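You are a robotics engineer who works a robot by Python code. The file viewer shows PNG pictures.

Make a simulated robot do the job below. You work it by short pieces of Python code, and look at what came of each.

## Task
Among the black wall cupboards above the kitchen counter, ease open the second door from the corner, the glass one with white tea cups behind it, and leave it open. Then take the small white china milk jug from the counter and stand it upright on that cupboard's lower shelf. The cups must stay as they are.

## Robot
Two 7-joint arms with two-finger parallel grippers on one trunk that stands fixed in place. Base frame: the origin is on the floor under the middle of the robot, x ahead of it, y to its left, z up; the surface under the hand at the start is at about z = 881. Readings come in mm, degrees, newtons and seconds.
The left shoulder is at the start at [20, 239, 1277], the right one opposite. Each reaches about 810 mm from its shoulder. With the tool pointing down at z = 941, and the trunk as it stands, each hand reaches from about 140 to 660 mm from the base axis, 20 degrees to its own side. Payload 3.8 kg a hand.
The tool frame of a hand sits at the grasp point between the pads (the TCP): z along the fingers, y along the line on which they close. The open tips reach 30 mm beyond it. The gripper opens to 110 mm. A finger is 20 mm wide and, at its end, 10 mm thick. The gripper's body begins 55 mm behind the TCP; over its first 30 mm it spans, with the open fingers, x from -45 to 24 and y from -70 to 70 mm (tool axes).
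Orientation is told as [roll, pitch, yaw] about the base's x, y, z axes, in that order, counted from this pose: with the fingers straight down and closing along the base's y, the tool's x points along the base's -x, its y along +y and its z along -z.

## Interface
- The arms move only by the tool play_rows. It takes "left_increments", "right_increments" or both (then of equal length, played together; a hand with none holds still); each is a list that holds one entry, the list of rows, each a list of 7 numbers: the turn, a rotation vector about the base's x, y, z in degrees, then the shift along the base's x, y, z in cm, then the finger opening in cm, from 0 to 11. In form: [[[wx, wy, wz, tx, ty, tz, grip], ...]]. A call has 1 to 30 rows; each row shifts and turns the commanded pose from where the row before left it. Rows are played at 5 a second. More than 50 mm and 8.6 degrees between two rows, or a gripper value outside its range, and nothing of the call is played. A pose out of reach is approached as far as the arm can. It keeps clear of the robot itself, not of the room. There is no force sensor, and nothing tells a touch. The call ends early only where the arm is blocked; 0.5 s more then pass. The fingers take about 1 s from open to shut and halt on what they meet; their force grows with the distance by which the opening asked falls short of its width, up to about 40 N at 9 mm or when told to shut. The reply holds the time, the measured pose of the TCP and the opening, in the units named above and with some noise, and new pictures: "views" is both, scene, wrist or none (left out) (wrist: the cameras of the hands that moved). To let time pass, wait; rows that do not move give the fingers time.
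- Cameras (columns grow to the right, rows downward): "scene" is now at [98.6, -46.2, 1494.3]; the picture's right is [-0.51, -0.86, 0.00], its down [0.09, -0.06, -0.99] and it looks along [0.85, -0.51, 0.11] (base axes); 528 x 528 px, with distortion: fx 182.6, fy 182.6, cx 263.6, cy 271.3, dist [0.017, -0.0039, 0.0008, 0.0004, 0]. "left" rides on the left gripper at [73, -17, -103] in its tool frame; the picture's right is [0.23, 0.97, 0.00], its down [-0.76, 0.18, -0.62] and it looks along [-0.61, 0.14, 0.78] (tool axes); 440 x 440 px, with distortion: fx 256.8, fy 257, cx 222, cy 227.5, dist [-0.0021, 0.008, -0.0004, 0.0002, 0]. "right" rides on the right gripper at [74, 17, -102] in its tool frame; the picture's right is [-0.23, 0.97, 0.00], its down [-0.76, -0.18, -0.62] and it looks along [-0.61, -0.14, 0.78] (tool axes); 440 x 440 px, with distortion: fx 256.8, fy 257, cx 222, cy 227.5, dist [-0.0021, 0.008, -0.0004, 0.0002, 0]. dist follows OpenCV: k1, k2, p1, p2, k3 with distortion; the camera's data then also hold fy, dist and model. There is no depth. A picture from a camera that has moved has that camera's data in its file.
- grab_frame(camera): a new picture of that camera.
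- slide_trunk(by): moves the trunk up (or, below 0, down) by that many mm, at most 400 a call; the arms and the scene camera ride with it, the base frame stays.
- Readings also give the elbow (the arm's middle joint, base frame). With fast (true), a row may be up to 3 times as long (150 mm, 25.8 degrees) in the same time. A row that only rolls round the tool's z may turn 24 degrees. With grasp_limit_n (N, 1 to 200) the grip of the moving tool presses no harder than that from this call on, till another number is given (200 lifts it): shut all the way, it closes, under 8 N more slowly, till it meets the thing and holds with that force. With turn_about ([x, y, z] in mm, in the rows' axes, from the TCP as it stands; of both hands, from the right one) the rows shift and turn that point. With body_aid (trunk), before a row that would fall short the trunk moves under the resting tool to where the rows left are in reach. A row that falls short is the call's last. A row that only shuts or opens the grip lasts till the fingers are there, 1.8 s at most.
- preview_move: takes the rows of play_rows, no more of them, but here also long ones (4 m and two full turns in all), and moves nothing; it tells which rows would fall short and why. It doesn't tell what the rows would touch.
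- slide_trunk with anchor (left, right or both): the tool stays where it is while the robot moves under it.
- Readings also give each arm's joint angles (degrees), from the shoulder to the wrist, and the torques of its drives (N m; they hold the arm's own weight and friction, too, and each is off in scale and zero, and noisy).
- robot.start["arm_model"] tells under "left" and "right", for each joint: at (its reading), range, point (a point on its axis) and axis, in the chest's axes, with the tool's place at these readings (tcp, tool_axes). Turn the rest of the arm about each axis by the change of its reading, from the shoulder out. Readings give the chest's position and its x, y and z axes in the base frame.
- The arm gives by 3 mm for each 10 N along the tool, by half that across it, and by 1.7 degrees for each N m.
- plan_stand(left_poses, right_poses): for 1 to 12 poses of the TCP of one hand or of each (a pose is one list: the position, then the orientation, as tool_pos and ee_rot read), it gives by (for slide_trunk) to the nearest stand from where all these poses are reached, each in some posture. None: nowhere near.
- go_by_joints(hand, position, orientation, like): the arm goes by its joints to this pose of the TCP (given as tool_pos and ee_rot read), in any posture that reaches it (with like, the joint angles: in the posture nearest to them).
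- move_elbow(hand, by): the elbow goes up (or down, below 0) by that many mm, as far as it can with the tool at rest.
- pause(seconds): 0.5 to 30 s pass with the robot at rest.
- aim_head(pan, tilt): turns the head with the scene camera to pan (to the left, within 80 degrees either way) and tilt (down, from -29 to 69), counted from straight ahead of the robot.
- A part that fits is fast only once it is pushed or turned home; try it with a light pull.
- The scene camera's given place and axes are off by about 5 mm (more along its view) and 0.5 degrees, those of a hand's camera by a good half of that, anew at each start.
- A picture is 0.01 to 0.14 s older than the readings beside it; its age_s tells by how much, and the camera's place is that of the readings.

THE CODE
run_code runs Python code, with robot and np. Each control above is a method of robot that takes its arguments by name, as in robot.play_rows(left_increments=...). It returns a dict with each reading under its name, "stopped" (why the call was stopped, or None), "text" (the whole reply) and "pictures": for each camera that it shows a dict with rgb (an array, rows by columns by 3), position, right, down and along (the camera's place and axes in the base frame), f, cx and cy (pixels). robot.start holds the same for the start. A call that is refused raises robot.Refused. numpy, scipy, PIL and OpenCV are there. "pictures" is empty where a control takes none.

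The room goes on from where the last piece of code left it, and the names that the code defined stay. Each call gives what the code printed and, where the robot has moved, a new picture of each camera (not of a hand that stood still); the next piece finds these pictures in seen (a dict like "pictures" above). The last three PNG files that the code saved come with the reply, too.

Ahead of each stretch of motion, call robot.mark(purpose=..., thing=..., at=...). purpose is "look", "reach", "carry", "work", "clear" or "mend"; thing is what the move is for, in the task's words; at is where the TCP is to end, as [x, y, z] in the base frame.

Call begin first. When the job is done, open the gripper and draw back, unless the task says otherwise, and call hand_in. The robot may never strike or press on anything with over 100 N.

Request:
begin()

```text
The code runs in /workdir/runs/start0.
time_s: 0.0
left_tool_pos: [465.8, 239.9, 1484.3]
left_ee_rot: [0.1, -0.1, 0.1]
left_opening: 110.0
left_joint angles: [145.9, 15.6, -133.1, 43.5, -38.4, 115.2, -161.3]
left_joint torques: [13.08, -1.48, 2.32, -3.42, -0.01, 0.02, -0.03]
left_elbow: [215.7, 303.3, 1526.8]
right_tool_pos: [466.0, -239.2, 1275.6]
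right_ee_rot: [0.0, 0.0, -0.1]
right_opening: 110.1
right_joint angles: [100.7, 41.0, -71.8, 89.0, -81.5, 115.2, -128.8]
right_joint torques: [14.96, -3.01, 6.09, -0.77, 0.01, 0.21, 0.04]
right_elbow: [271.8, -431.0, 1331.6]
trunk travel left (down, up): [-374.0, 196.0]
chest position: [0.3, -0.6, 1278.1]
chest axes: [[1.0, 0.0, 0.0], [0.0, 1.0, 0.0], [0.0, 0.0, 1.0]]
head pan, tilt: [-30.8, -6.3]
at 0 s; pictures: scene, right, left
```

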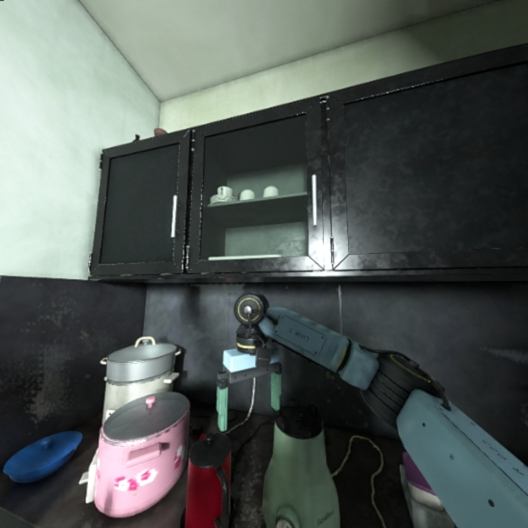

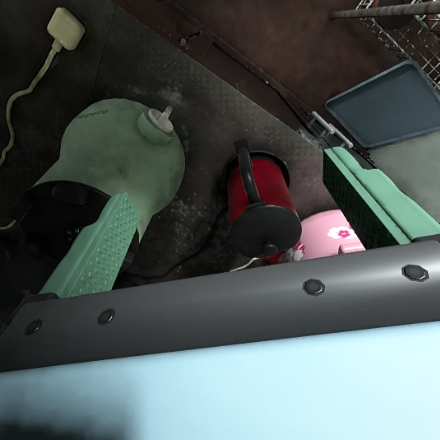

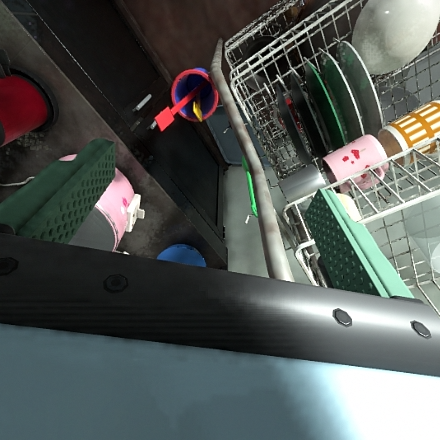

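```python
import json, os
from PIL import Image
s=robot.start
for k,v in s.items():
    if k=='pictures':
        for c,p in v.items():
            print(c,{kk:(vv if kk!='rgb' else vv.shape) for kk,vv in p.items()})
    else:
        print(k,v)
print(os.listdir('.'))
print([m for m in dir(robot) if not m.startswith('_')])
Image.fromarray(s['pictures']['scene']['rgb']).resize((1320,1320),Image.LANCZOS).save('scene0.png')
```

```text
stopped None
text time_s: 0.0
left_tool_pos: [465.8, 239.9, 1484.3]
left_ee_rot: [0.1, -0.1, 0.1]
left_opening: 110.0
left_joint angles: [145.9, 15.6, -133.1, 43.5, -38.4, 115.2, -161.3]
left_joint torques: [13.08, -1.48, 2.32, -3.42, -0.01, 0.02, -0.03]
left_elbow: [215.7, 303.3, 1526.8]
right_tool_pos: [466.0, -239.2, 1275.6]
right_ee_rot: [0.0, 0.0, -0.1]
right_opening: 110.1
right_joint angles: [100.7, 41.0, -71.8, 89.0, -81.5, 115.2, -128.8]
right_joint torques: [14.96, -3.01, 6.09, -0.77, 0.01, 0.21, 0.04]
right_elbow: [271.8, -431.0, 1331.6]
trunk travel left (down, up): [-374.0, 196.0]
chest position: [0.3, -0.6, 1278.1]
chest axes: [[1.0, 0.0, 0.0], [0.0, 1.0, 0.0], [0.0, 0.0, 1.0]]
head pan, tilt: [-30.8, -6.3]
time_s 0.0
left_tool_pos [465.8, 239.9, 1484.3]
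left_ee_rot [0.1, -0.1, 0.1]
left_opening 110.0
left_joint angles [145.9, 15.6, -133.1, 43.5, -38.4, 115.2, -161.3]
left_joint torques [13.08, -1.48, 2.32, -3.42, -0.01, 0.02, -0.03]
left_elbow [215.7, 303.3, 1526.8]
right_tool_pos [466.0, -239.2, 1275.6]
right_ee_rot [0.0, 0.0, -0.1]
right_opening 110.1
right_joint angles [100.7, 41.0, -71.8, 89.0, -81.5, 115.2, -128.8]
right_joint torques [14.96, -3.01, 6.09, -0.77, 0.01, 0.21, 0.04]
right_elbow [271.8, -431.0, 1331.6]
trunk travel left (down, up) [-374.0, 196.0]
chest position [0.3, -0.6, 1278.1]
chest axes [[1.0, 0.0, 0.0], [0.0, 1.0, 0.0], [0.0, 0.0, 1.0]]
head pan, tilt [-30.8, -6.3]
scene {'position': array([  98.6,  -46.2, 1494.3]), 'right': array([-0.5117, -0.8591,  0.    ]), 'down': array([ 0.0944, -0.0562, -0.994 ]), 'along': array([ 0.854 , -0.5086,  0.1098]), 'f': 182.6, 'cx': 263.6, 'cy': 271.3, 'fy': 182.6, 'dist': array([ 0.017 , -0.0039,  0.0008,  0.0004,  0.    ]), 'model': 'radial', 'age_s': 0.073, 'rgb': (528, 528, 3)}
right {'position': array([ 392. , -221.8, 1377.3]), 'right': array([0.2281, 0.9736, 0.0012]), 'down': array([ 0.7618, -0.1793,  0.6225]), 'along': array([ 0.6063, -0.141 , -0.7826]), 'f': 256.8, 'cx': 222.0, 'cy': 227.5, 'fy': 257.0, 'dist': array([-0.0021,  0.008 , -0.0004,  0.0002,  0.    ]), 'model': 'radial', 'age_s': 0.103, 'rgb': (440, 440, 3)}
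left {'position': array([ 392.4,  223. , 1588.1]), 'right': array([-0.2273,  0.9738, -0.002 ]), 'down': array([0.7607, 0.1788, 0.6241]), 'along': array([ 0.6081,  0.1403, -0.7813]), 'f': 256.8, 'cx': 222.0, 'cy': 227.5, 'fy': 257.0, 'dist': array([-0.0021,  0.008 , -0.0004,  0.0002,  0.    ]), 'model': 'radial', 'age_s': 0.096, 'rgb': (440, 440, 3)}
arm_model {'left': {'at': [145.86, 15.61, -133.1, 43.5, -38.38, 115.16, -161.28], 'range': [[-66.0, 170.0], [-23.0, 147.0], [-147.0, 147.0], [2.0, 144.0], [-164.0, 164.0], [-115.0, 115.0], [-172.0, 172.0]], 'point': [[20.0, 169.8, 0.0], [20.0, 238.8, 0.0], [72.3, 264.8, 77.1], [214.2, 304.8, 250.5], [292.4, 297.8, 312.0], [465.8, 239.4, 398.3], [465.9, 239.3, 343.3]], 'axis': [[0.0, -1.0, 0.0], [-0.8277, 0.0, 0.5612], [-0.5405, -0.2691, -0.7972], [0.5012, 0.658, -0.5619], [-0.8572, 0.2889, -0.4263], [0.3195, 0.9476, -0.0004], [-0.0011, 0.0008, 1.0]], 'slides': [False, False, False, False, False, False, False], 'tcp': [466.0, 239.2, 208.3], 'tool_axes': [[-1.0, -0.0015, -0.0011], [-0.0015, 1.0, -0.0008], [0.0011, -0.0008, -1.0]]}, 'right': {'at': [100.73, 41.0, -71.8, 88.98, -81.54, 115.16, -128.76], 'range': [[-66.0, 170.0], [-23.0, 147.0], [-147.0, 147.0], [2.0, 144.0], [-164.0, 164.0], [-115.0, 115.0], [-172.0, 172.0]], 'point': [[20.0, -169.8, 0.0], [20.0, -238.8, 0.0], [91.7, -302.3, 13.6], [275.5, -429.1, 57.8], [351.1, -381.7, 102.3], [465.9, -239.0, 188.3], [465.9, -239.0, 133.3]], 'axis': [[0.0, -1.0, 0.0], [0.1862, 0.0, -0.9825], [0.7416, -0.656, 0.1405], [-0.3782, -0.2358, 0.8952], [0.5672, 0.7052, 0.4254], [-0.7793, 0.6267, 0.0001], [0.0001, 0.0002, -1.0]], 'slides': [False, False, False, False, False, False, False], 'tcp': [465.9, -239.0, -1.7], 'tool_axes': [[-1.0, 0.0009, -0.0001], [0.0009, 1.0, 0.0002], [0.0001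, 0.0002, -1.0]]}}
['now.json', '.link', '.new', '.mark', '.shown', 'printed.txt', 'pics']
['Refused', 'start']
at 0 s; pictures: scene0.png
```

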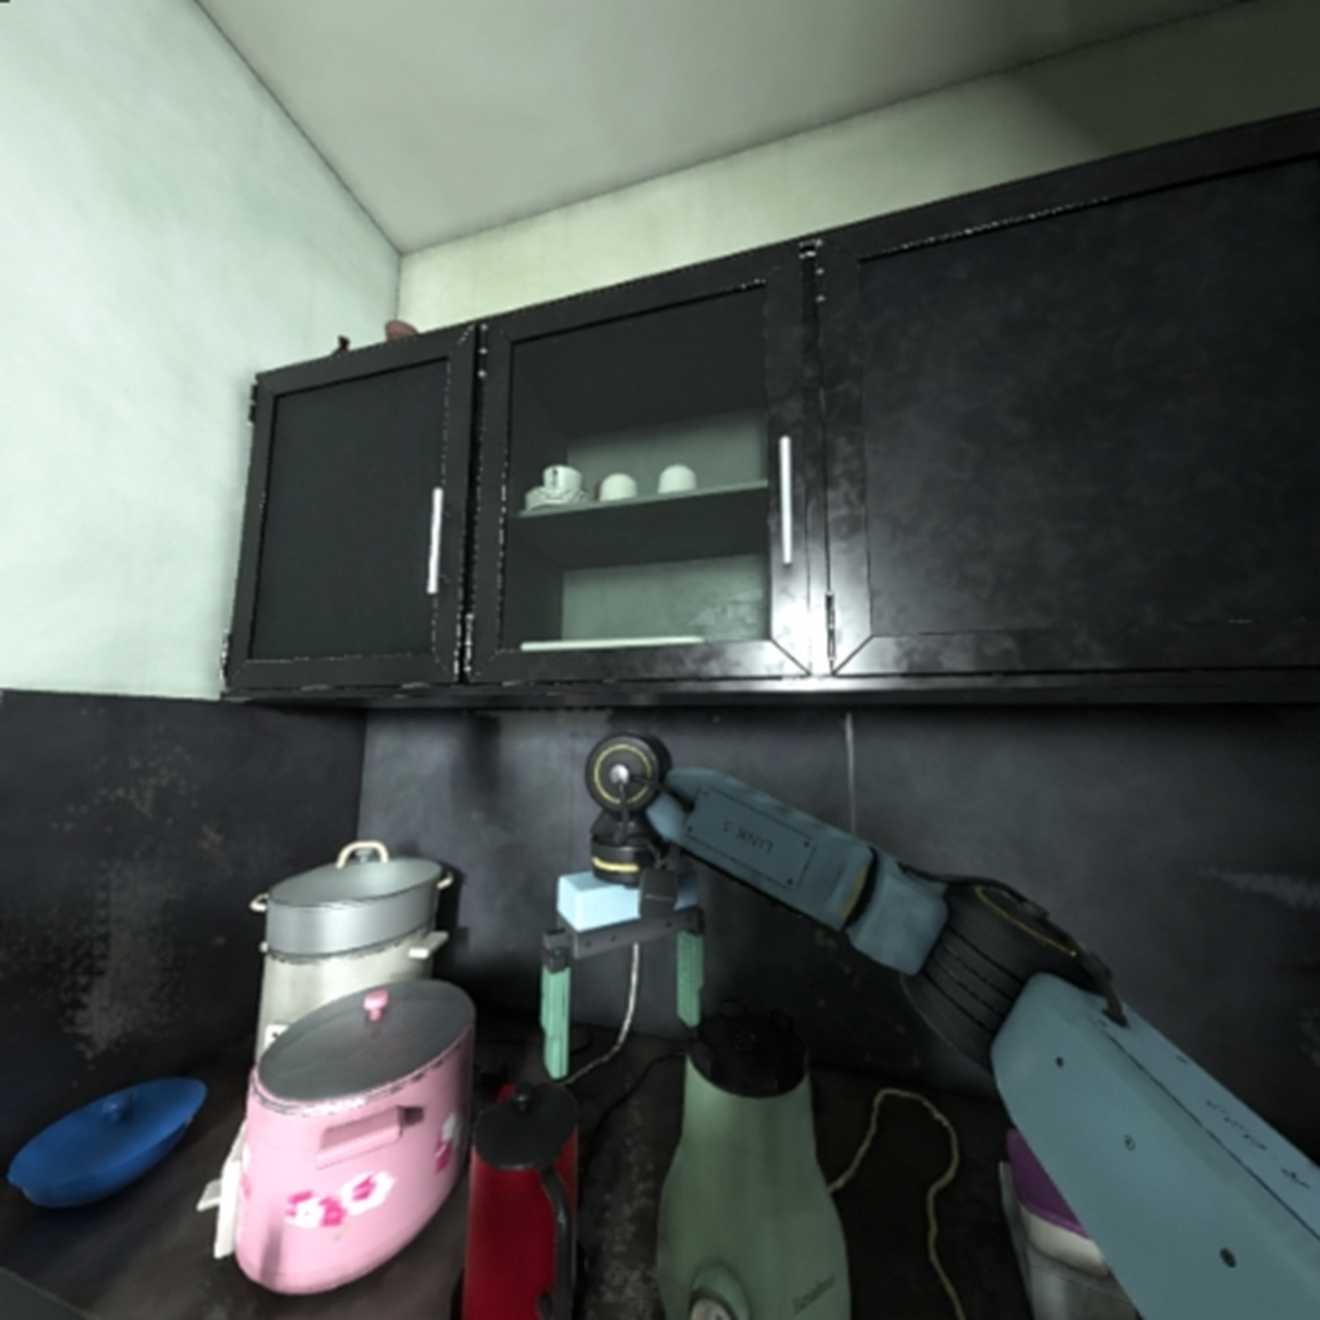

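```python
import cv2
from scipy.spatial.transform import Rotation as Rot
P={}
P['s0']=robot.start['pictures']['scene']; P['r0']=robot.start['pictures']['right']; P['l0']=robot.start['pictures']['left']
def up(p,name,box=None,scale=2.5,gamma=1.0,grid=None):
    im=p['rgb'].astype(float)/255
    im=(im**gamma*255).astype(np.uint8)
    if box is None: box=(0,0,im.shape[1],im.shape[0])
    x0,y0,x1,y1=box
    c=im[y0:y1,x0:x1]
    c=cv2.resize(c,None,fx=scale,fy=scale,interpolation=cv2.INTER_CUBIC)
    if grid:
        c=np.ascontiguousarray(c)
        for x in range((x0//grid+1)*grid,x1,grid):
            X=int((x-x0+0.5)*scale); cv2.line(c,(X,0),(X,8),(255,255,0),1); cv2.putText(c,str(x),(X-12,20),cv2.FONT_HERSHEY_SIMPLEX,0.4,(255,255,0),1)
        for y in range((y0//grid+1)*grid,y1,grid):
            Y=int((y-y0+0.5)*scale); cv2.line(c,(0,Y),(8,Y),(255,255,0),1); cv2.putText(c,str(y),(10,Y+4),cv2.FONT_HERSHEY_SIMPLEX,0.4,(255,255,0),1)
    Image.fromarray(c).save(name)
    return c
def K(p): return np.array([[p['f'],0,p['cx']],[0,p.get('fy',p['f']),p['cy']],[0,0,1.]])
def RC(p): return np.array([p['right'],p['down'],p['along']],float)
def ray(p,u,v):
    x=cv2.undistortPoints(np.array([[[u,v]]],float),K(p),np.array(p['dist'],float))[0,0]
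    d=RC(p).T@np.array([x[0],x[1],1.]); return np.array(p['position'],float),d/np.linalg.norm(d)
def proj(p,X):
    X=np.atleast_2d(np.array(X,float)); Xc=(X-np.array(p['position']))@RC(p).T
    return cv2.projectPoints(Xc,np.zeros(3),np.zeros(3),K(p),np.array(p['dist'],float))[0][:,0]
def onz(p,u,v,z):
    o,d=ray(p,u,v); return o+d*(z-o[2])/d[2]
def tri(obs):
    A=np.zeros((3,3));b=np.zeros(3);rs=[]
    for p,u,v in obs:
        o,d=ray(p,u,v);M=np.eye(3)-np.outer(d,d);A+=M;b+=M@o;rs.append((o,M))
    X=np.linalg.solve(A,b); return X,[round(float(np.linalg.norm(M@(X-o))),1) for o,M in rs]
np.set_printoptions(precision=2,suppress=True,linewidth=160)
robot.mark(purpose='look',thing='milk jug on the counter',at=[466,-239,1276])
r=robot.aim_head(pan=-55,tilt=35)
P['s1']=r['pictures']['scene']
print(r['text'])
up(P['s1'],'s1.png',gamma=0.7,grid=50)
```

```text
time_s: 1.5
left_tool_pos: [465.9, 239.9, 1484.3]
left_ee_rot: [0.1, -0.1, 0.1]
left_opening: 110.0
left_joint angles: [145.9, 15.6, -133.1, 43.5, -38.4, 115.2, -161.3]
left_joint torques: [13.08, -1.45, 2.43, -3.47, -0.01, -0.02, -0.05]
left_elbow: [215.7, 303.3, 1526.8]
right_tool_pos: [466.0, -239.2, 1275.6]
right_ee_rot: [0.0, 0.0, -0.1]
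right_opening: 110.1
right_joint angles: [100.7, 41.0, -71.8, 89.0, -81.5, 115.2, -128.8]
right_joint torques: [14.76, -2.52, 5.74, -0.48, 0.04, 0.1, 0.01]
right_elbow: [271.8, -431.0, 1331.6]
trunk travel left (down, up): [-374.0, 196.0]
chest position: [0.3, -0.6, 1278.1]
chest axes: [[1.0, 0.0, 0.0], [0.0, 1.0, 0.0], [0.0, 0.0, 1.0]]
head pan, tilt: [-55.1, 35.0]
at 1 s; pictures: scene, s1.png
```

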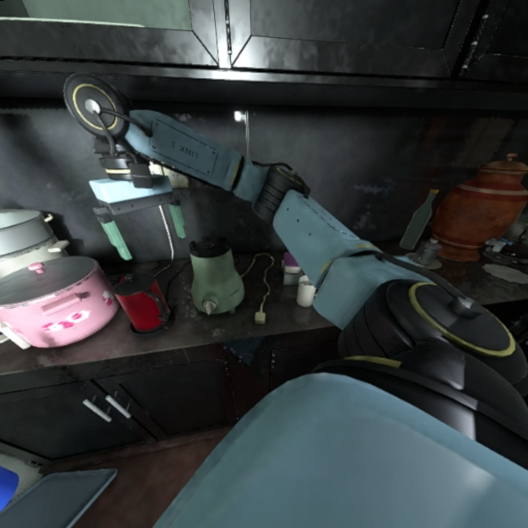

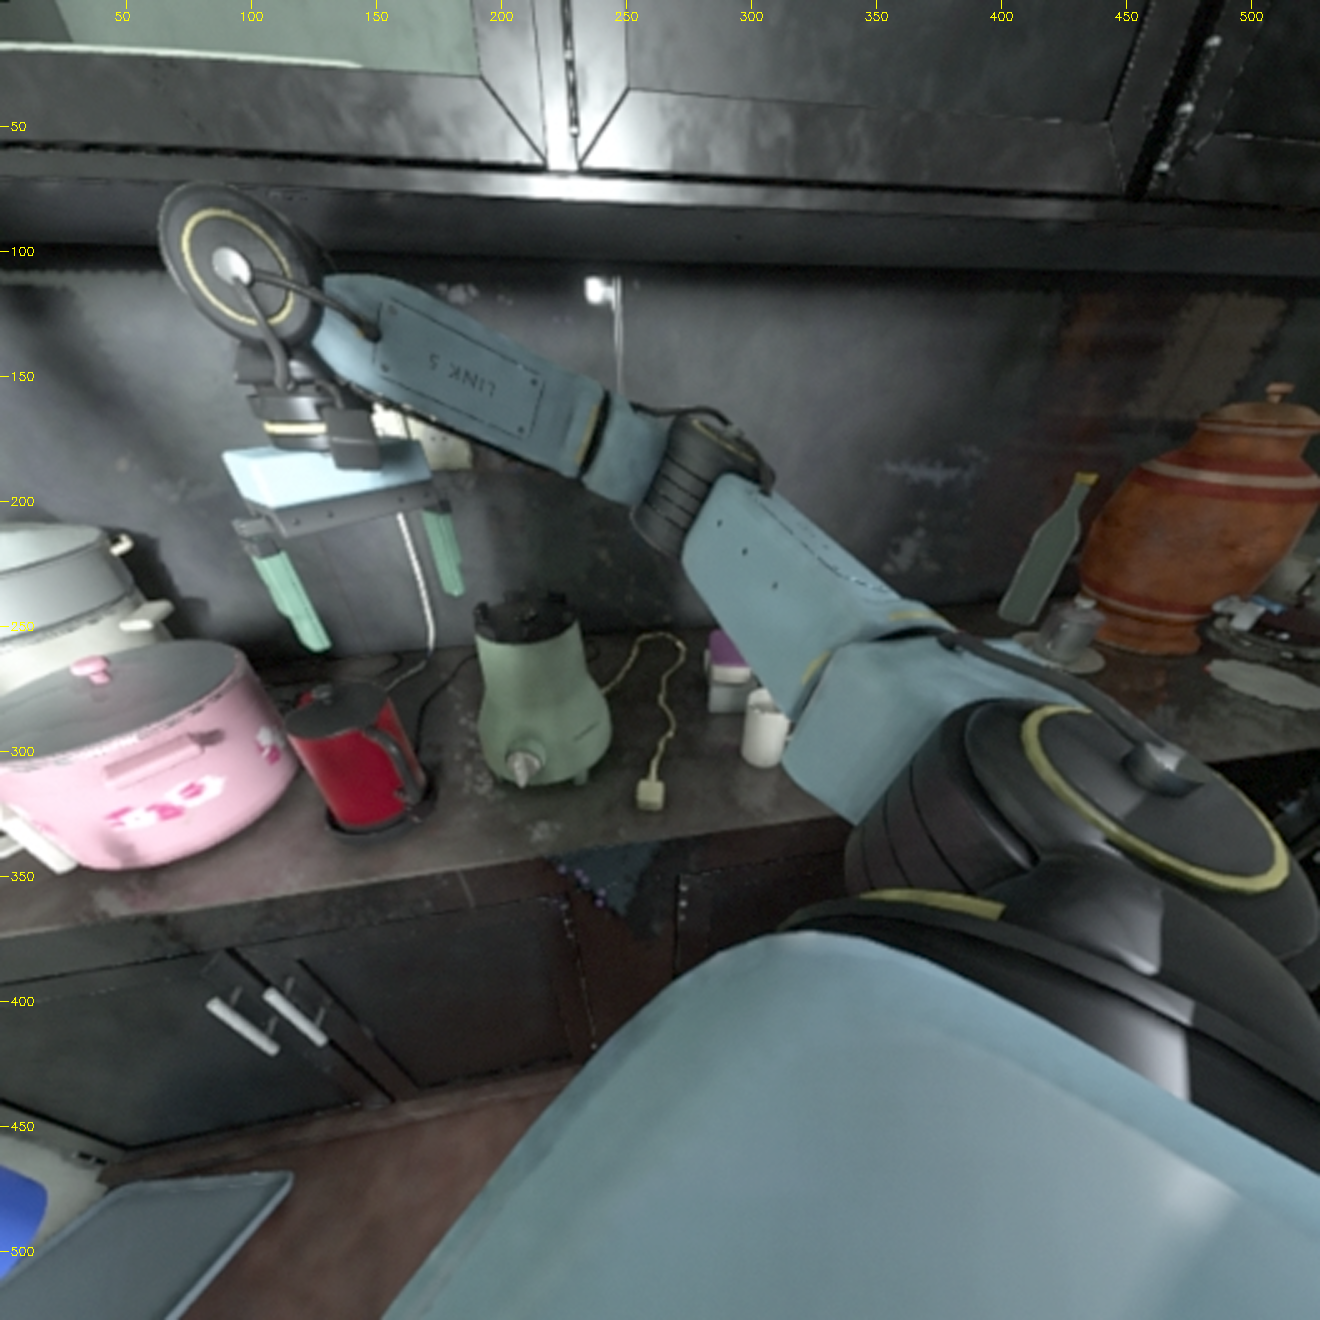

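```python
p=P['s1']; print({k:v for k,v in p.items() if k!='rgb'})
print('jug base front',onz(p,305,306,881))
print('counter edge',[onz(p,u/2.5,v/2.5,881) for u,v in [(0,935),(400,873),(840,818),(1300,752)]])
print('wall base',[onz(p,u/2.5,v/2.5,881) for u,v in [(300,662),(650,632),(960,605)]])
print('blender',onz(p,218,311,881),'kettle',onz(p,151,328,881),'box',onz(p,291,284,881))
up(P['s1'],'a.png',box=(260,240,340,330),scale=10,gamma=0.7,grid=10)
up(P['s0'],'b.png',box=(170,80,350,300),scale=6,gamma=0.55,grid=10)
up(P['s1'],'c.png',box=(0,0,300,130),scale=4.5,gamma=0.6,grid=10)
```

```text
{'position': array([  73.1,  -74.6, 1426. ]), 'right': array([-0.82, -0.57,  0.  ]), 'down': array([-0.33,  0.47, -0.82]), 'along': array([ 0.47, -0.67, -0.57]), 'f': 182.6, 'cx': 263.6, 'cy': 271.3, 'fy': 182.6, 'dist': array([ 0.02, -0.  ,  0.  ,  0.  ,  0.  ]), 'model': 'radial', 'age_s': 0.089}
jug base front [ 238.34 -606.8   881.  ]
counter edge [array([845.07, 137.81, 881.  ]), array([ 542.07, -163.6 ,  881.  ]), array([ 103.12, -573.93,  881.  ]), array([ -478.98, -1149.83,   881.  ])]
wall base [array([1194.71, -316.78,  881.  ]), array([ 648.67, -860.92,  881.  ]), array([   54.08, -1454.35,   881.  ])]
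blender [ 509.76 -384.24  881.  ] kettle [ 647.13 -190.86  881.  ] box [ 352.28 -700.93  881.  ]
at 1 s; pictures: a.png, b.png, c.png
```

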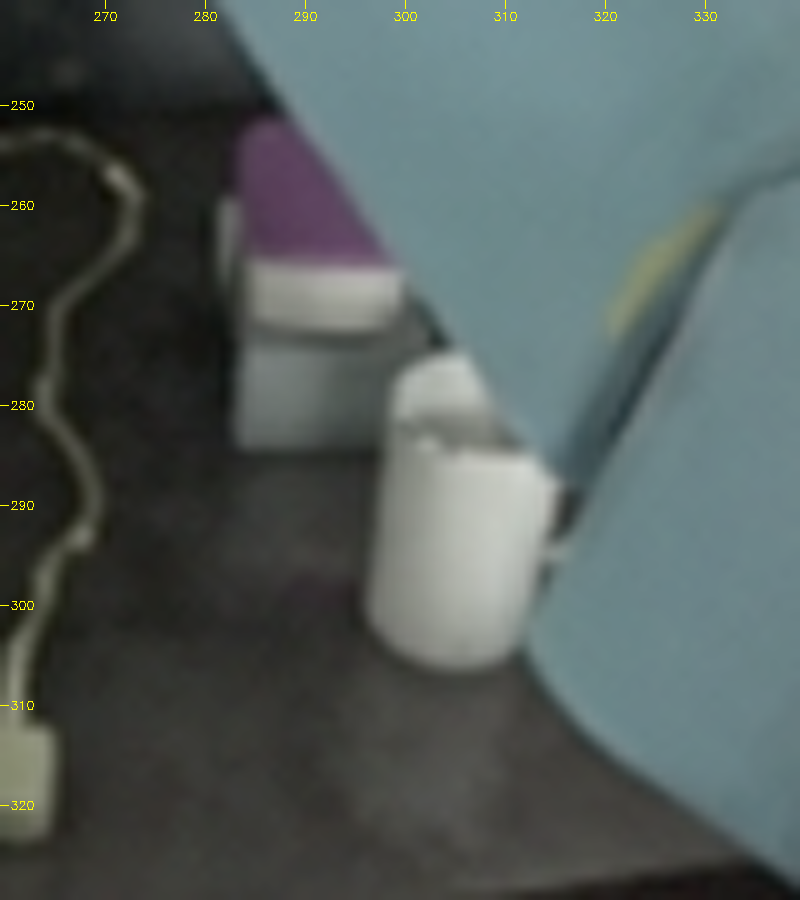

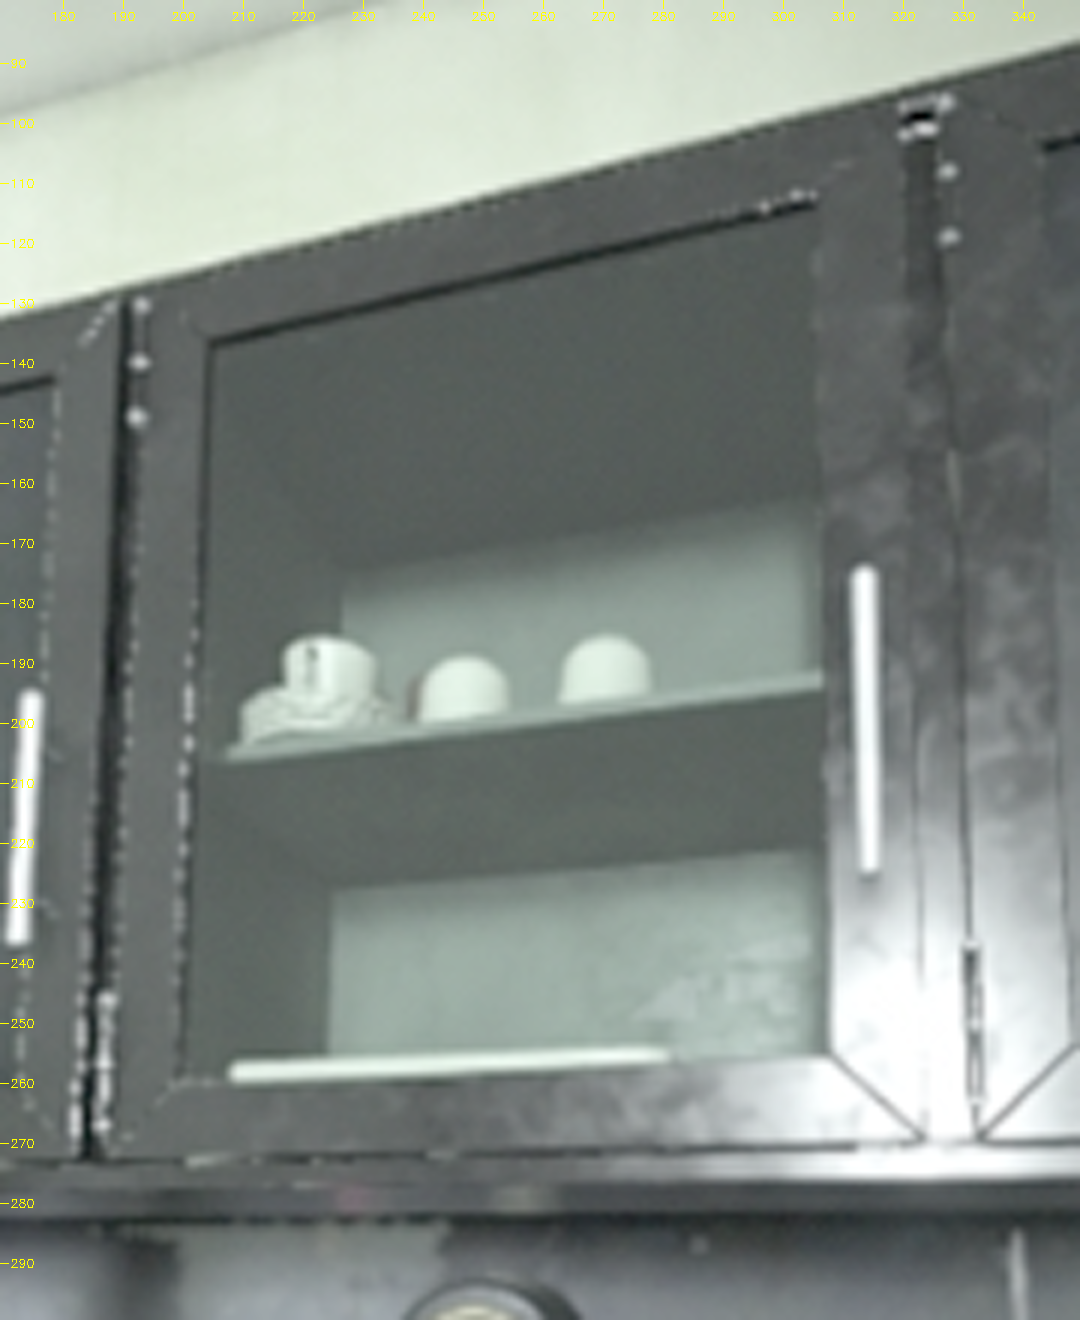

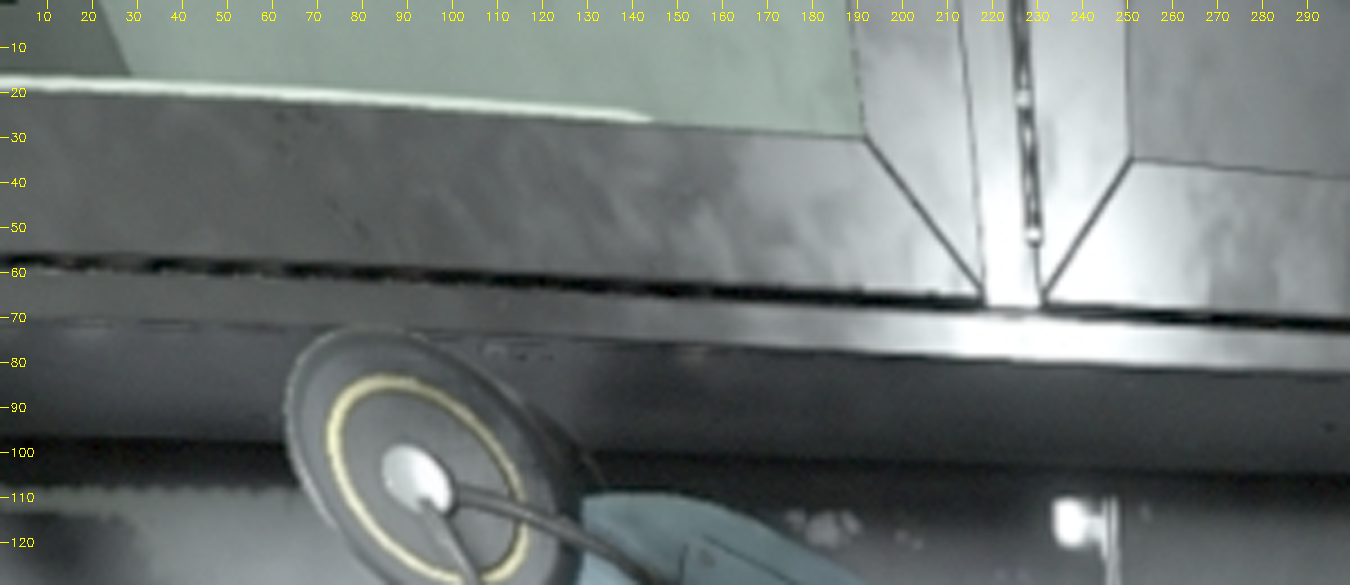

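```python
def room(X,a=45):
    X=np.array(X,float);c,s=np.cos(np.radians(a)),np.sin(np.radians(a))
    return np.array([X[...,0]*s-X[...,1]*c, X[...,0]*c+X[...,1]*s, X[...,2]]).T
for nm,a,b in [('outer LR',(323.5,269.3),(218,65)),('inner LR',(308,255),(191.5,30)),('next LL',(332.3,269.3),(231,66)),('next inner',(348.3,253.7),(251,34.7)),('hinge top',(331.2,237.5),None)]:
    if b:
        X,e=tri([(P['s0'],*a),(P['s1'],*b)]);print(nm,X,room(X),e)
# wall direction from horizontal lines in s0
def linedir(p,a,b):
    _,d1=ray(p,*a);_,d2=ray(p,*b);nn=np.cross(d1,d2);d=np.cross(nn,[0,0,1]);d/=np.linalg.norm(d);return np.degrees(np.arctan2(d[1],d[0]))%180
print(linedir(P['s0'],(103,150),(527,43.5)),linedir(P['s0'],(204.3,137),(305,113.5)),linedir(P['s0'],(161,102),(480,6)))
up(P['s0'],'a.png',box=(0,0,528,300),scale=3,gamma=0.6,grid=20)
up(P['l0'],'b.png',scale=2.5,gamma=0.7,grid=50)
up(P['r0'],'c.png',scale=2.5,gamma=0.7,grid=50)
```

```text
outer LR [ 496.65 -504.94 1564.62] [ 708.23   -5.87 1564.62] [0.3, 0.3]
inner LR [ 542.52 -484.49 1616.43] [ 726.2    41.03 1616.43] [0.0, 0.0]
next LL [ 480.29 -527.69 1564.85] [ 712.75  -33.51 1564.85] [1.4, 1.4]
next inner [ 444.86 -559.27 1611.59] [ 710.03  -80.9  1611.59] [0.6, 0.6]
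44.75302205883489 44.98246497452544 44.90927438468441
at 1 s; pictures: a.png, b.png, c.png
```

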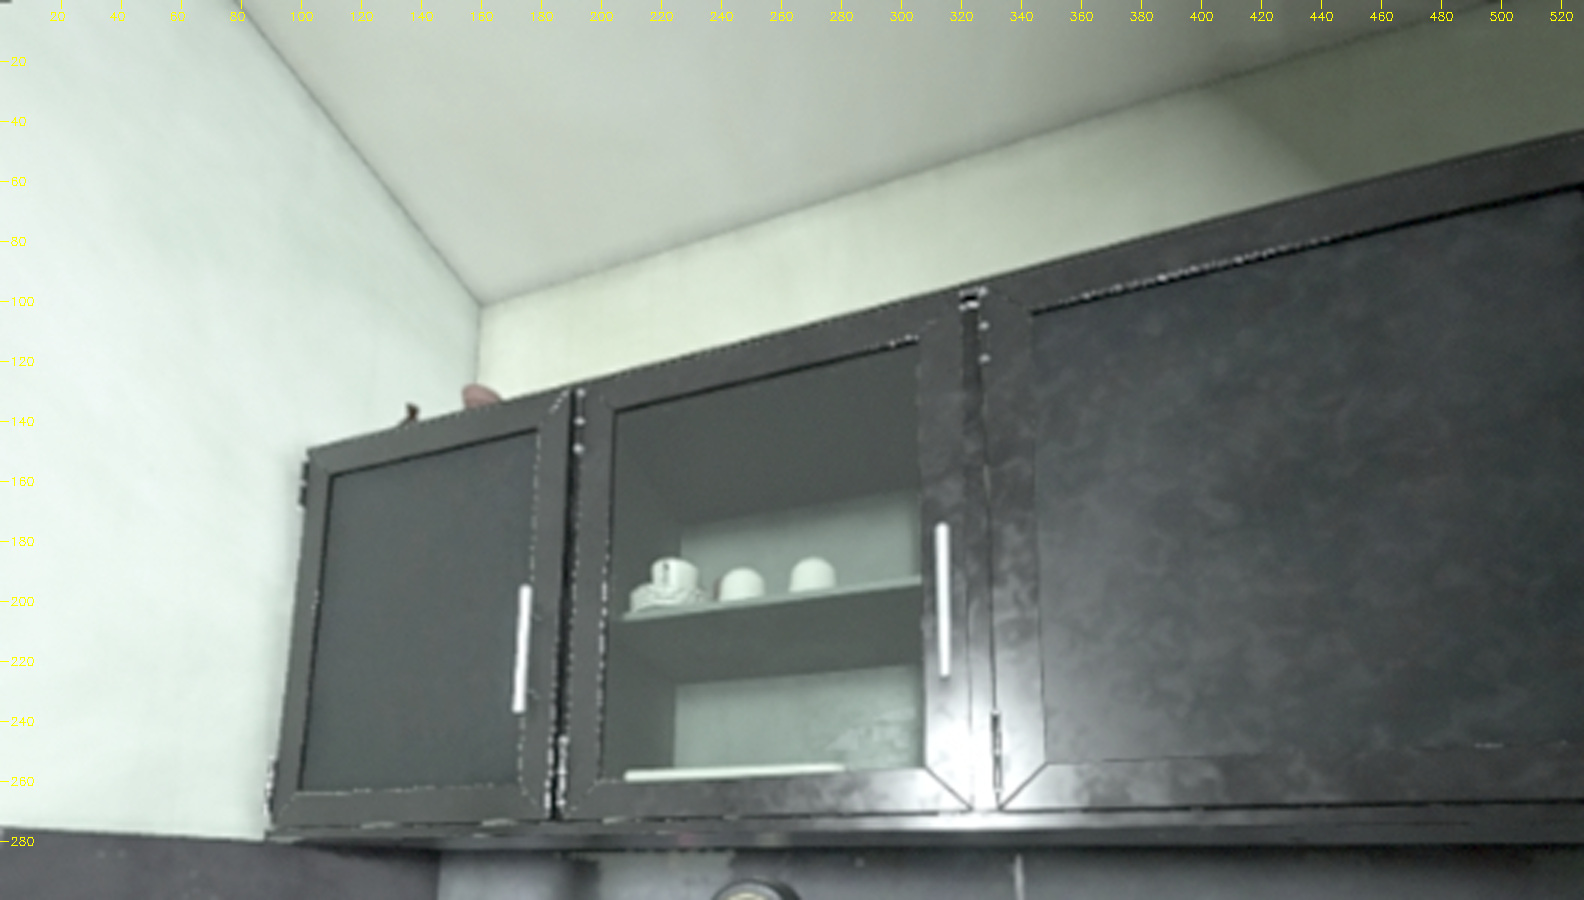

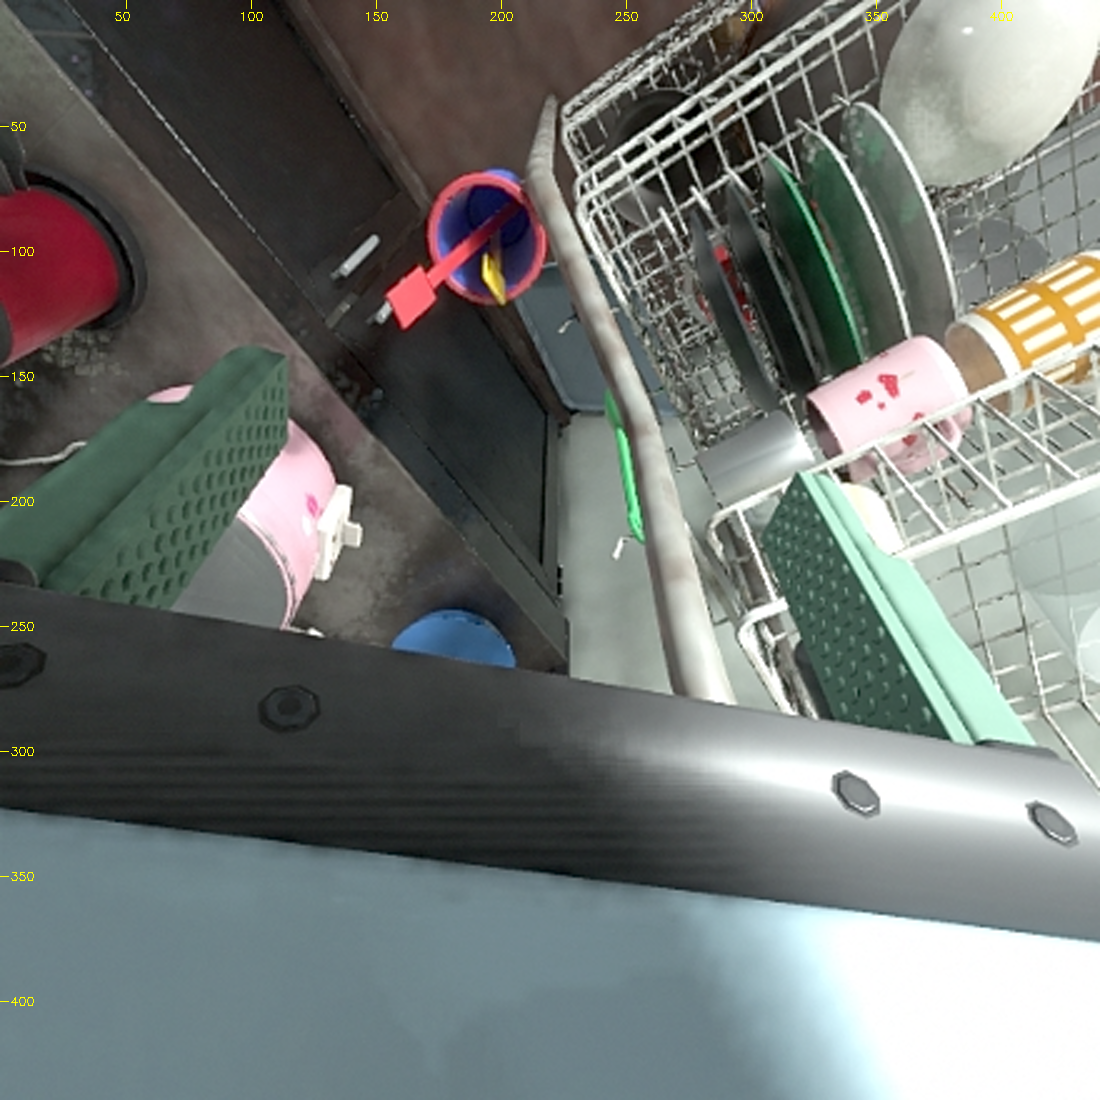

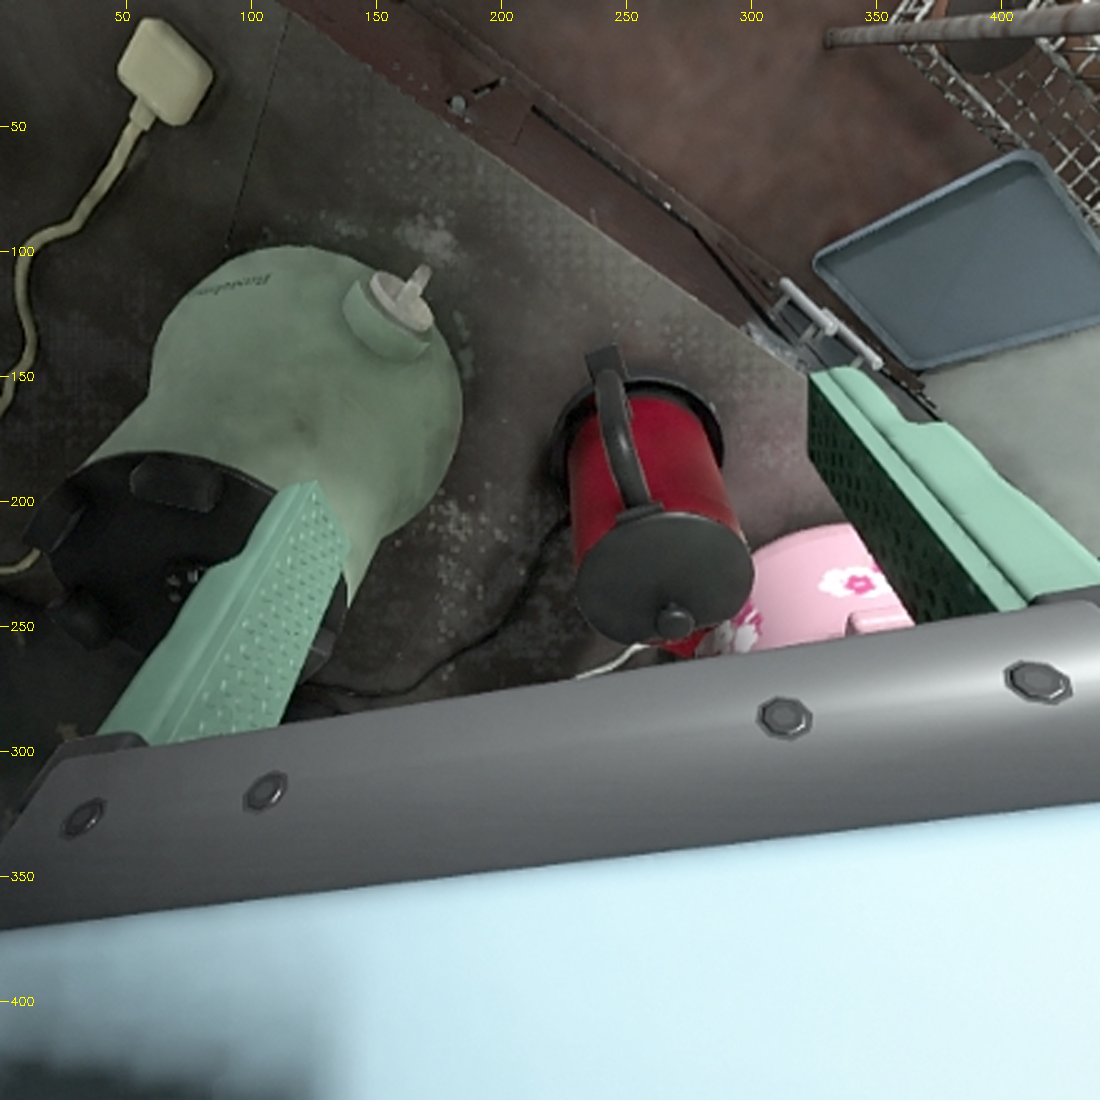

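```python
c45=np.sqrt(.5)
Nv=np.array([c45,-c45,0]);Tv=np.array([c45,c45,0]);Zv=np.array([0,0,1.])
def base(q): return q[0]*Nv+q[1]*Tv+q[2]*Zv
def onn(p,u,v,n):
    o,d=ray(p,u,v); return room(o+d*(n-o@Nv)/(d@Nv))
p=P['s0']
for nm,u,v,n in [('LR',323.5,269.3,712),('hinge low',187,257,708),('hinge up',192.7,140,708),('UR',320.5,101,712),('handle top',313.4,173.7,680),('handle bot',314.5,225.3,680),('handle top',313.4,173.7,660),('h1 top',174.8,194.3,680),('h1 bot',172.4,237,680),('shelf',260,199.7,740),('inner LL',199.3,259.7,712),('white L',208,258,760),('white R',281,255.5,760),('cab bottom',300,276,712),('corner',89,277,712),('shelf back',260,224.5,1060),('back left',225,240,1060),('under back',260,283,1066)]:
    print(nm,onn(p,u,v,n))
print('shoulders',room([20,239,1277]),room([20,-239,1277]))
print('hands',room([466,240,1484]),room([466,-239,1276]))
print('jug',room([238,-607,881]),'blender',room([510,-384,881]),'kettle',room([647,-191,881]),'box',room([352,-701,881]))
```

```text
LR [ 712.     -5.83 1564.89]
hinge low [ 708.    497.32 1627.59]
hinge up [ 708.    494.29 2120.19]
UR [ 712.    -14.12 2159.86]
handle top [ 680.     17.44 1873.32]
handle bot [ 680.     18.59 1701.07]
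handle top [ 660.     18.12 1860.19]
h1 top [ 680.    543.93 1874.9 ]
h1 bot [ 680.    544.53 1702.5 ]
shelf [ 740.    212.83 1841.25]
inner LL [ 712.    445.6  1615.43]
white L [ 760.    437.93 1630.28]
white R [ 760.    137.65 1626.  ]
cab bottom [ 712.     68.21 1544.9 ]
corner [ 712.   1001.45 1560.56]
shelf back [1060.    300.71 1869.  ]
back left [1060.    513.38 1794.55]
under back [1066.    301.61 1540.33]
shoulders [-154.86  183.14 1277.  ] [ 183.14 -154.86 1277.  ]
hands [ 159.81  499.22 1484.  ] [ 498.51  160.51 1276.  ]
jug [ 597.51 -260.92  881.  ] blender [632.15  89.1  881.  ] kettle [592.56 322.44 881.  ] box [ 744.58 -246.78  881.  ]
at 1 s; pictures: none, as the robot has not moved
```

```python
robot.mark(purpose='look',thing='free room for the door to swing',at=[466,-239,1276])
r=robot.aim_head(pan=35,tilt=5)
P['s2']=r['pictures']['scene']
print({k:v for k,v in P['s2'].items() if k!='rgb'})
up(P['s2'],'a.png',gamma=0.8,grid=50)
```

```text
{'position': array([  99.2,   54.7, 1475.9]), 'right': array([ 0.57, -0.82,  0.  ]), 'down': array([-0.07, -0.05, -1.  ]), 'along': array([ 0.82,  0.57, -0.09]), 'f': 182.6, 'cx': 263.6, 'cy': 271.3, 'fy': 182.6, 'dist': array([ 0.02, -0.  ,  0.  ,  0.  ,  0.  ]), 'model': 'radial', 'age_s': 0.077}
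at 4 s; pictures: scene, a.png
```

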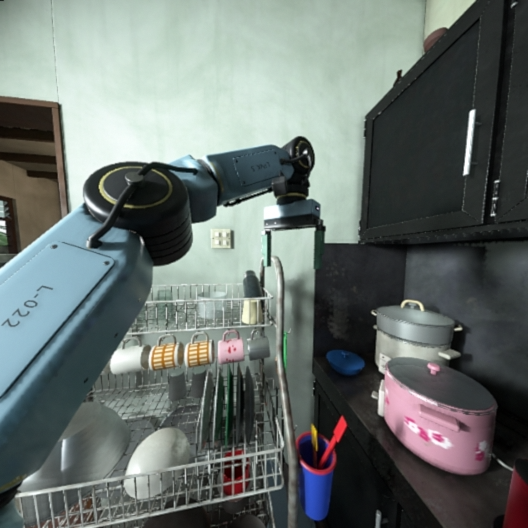

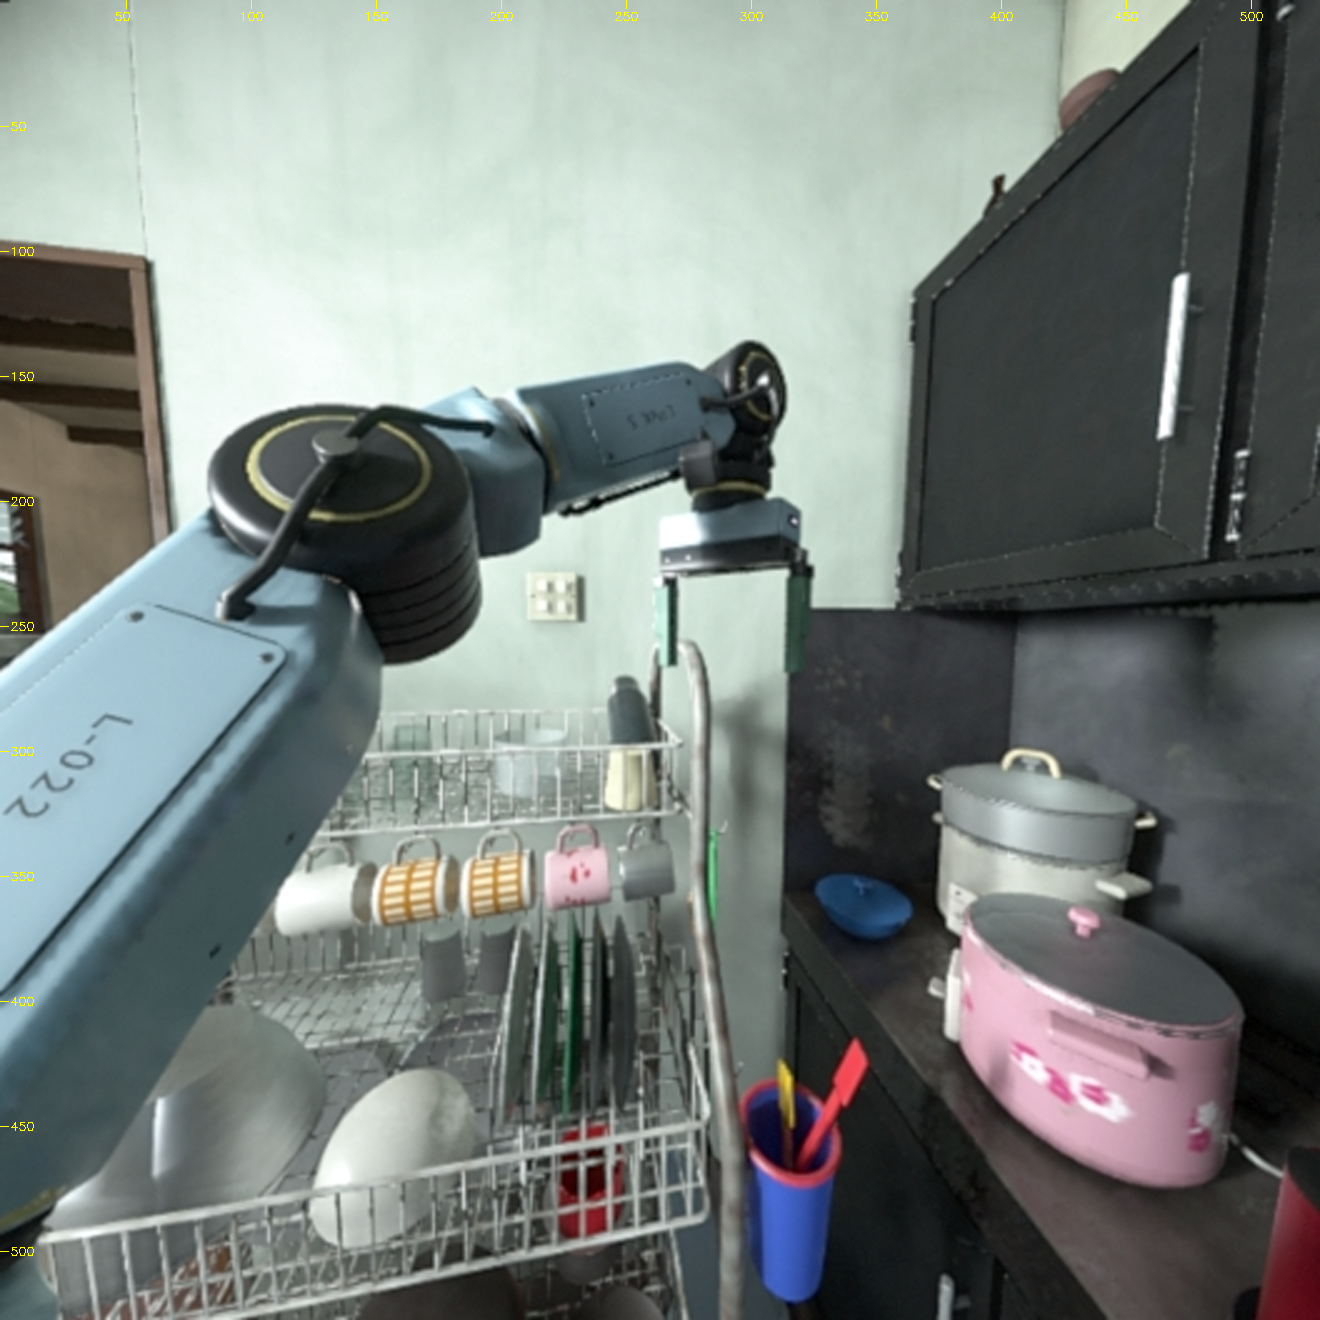

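```python
up(P['s2'],'a.png',box=(440,90,528,240),scale=8,gamma=0.55,grid=10)
up(P['s0'],'b.png',box=(150,180,210,290),scale=10,gamma=0.55,grid=10)
```

```text
at 4 s; pictures: a.png, b.png
```

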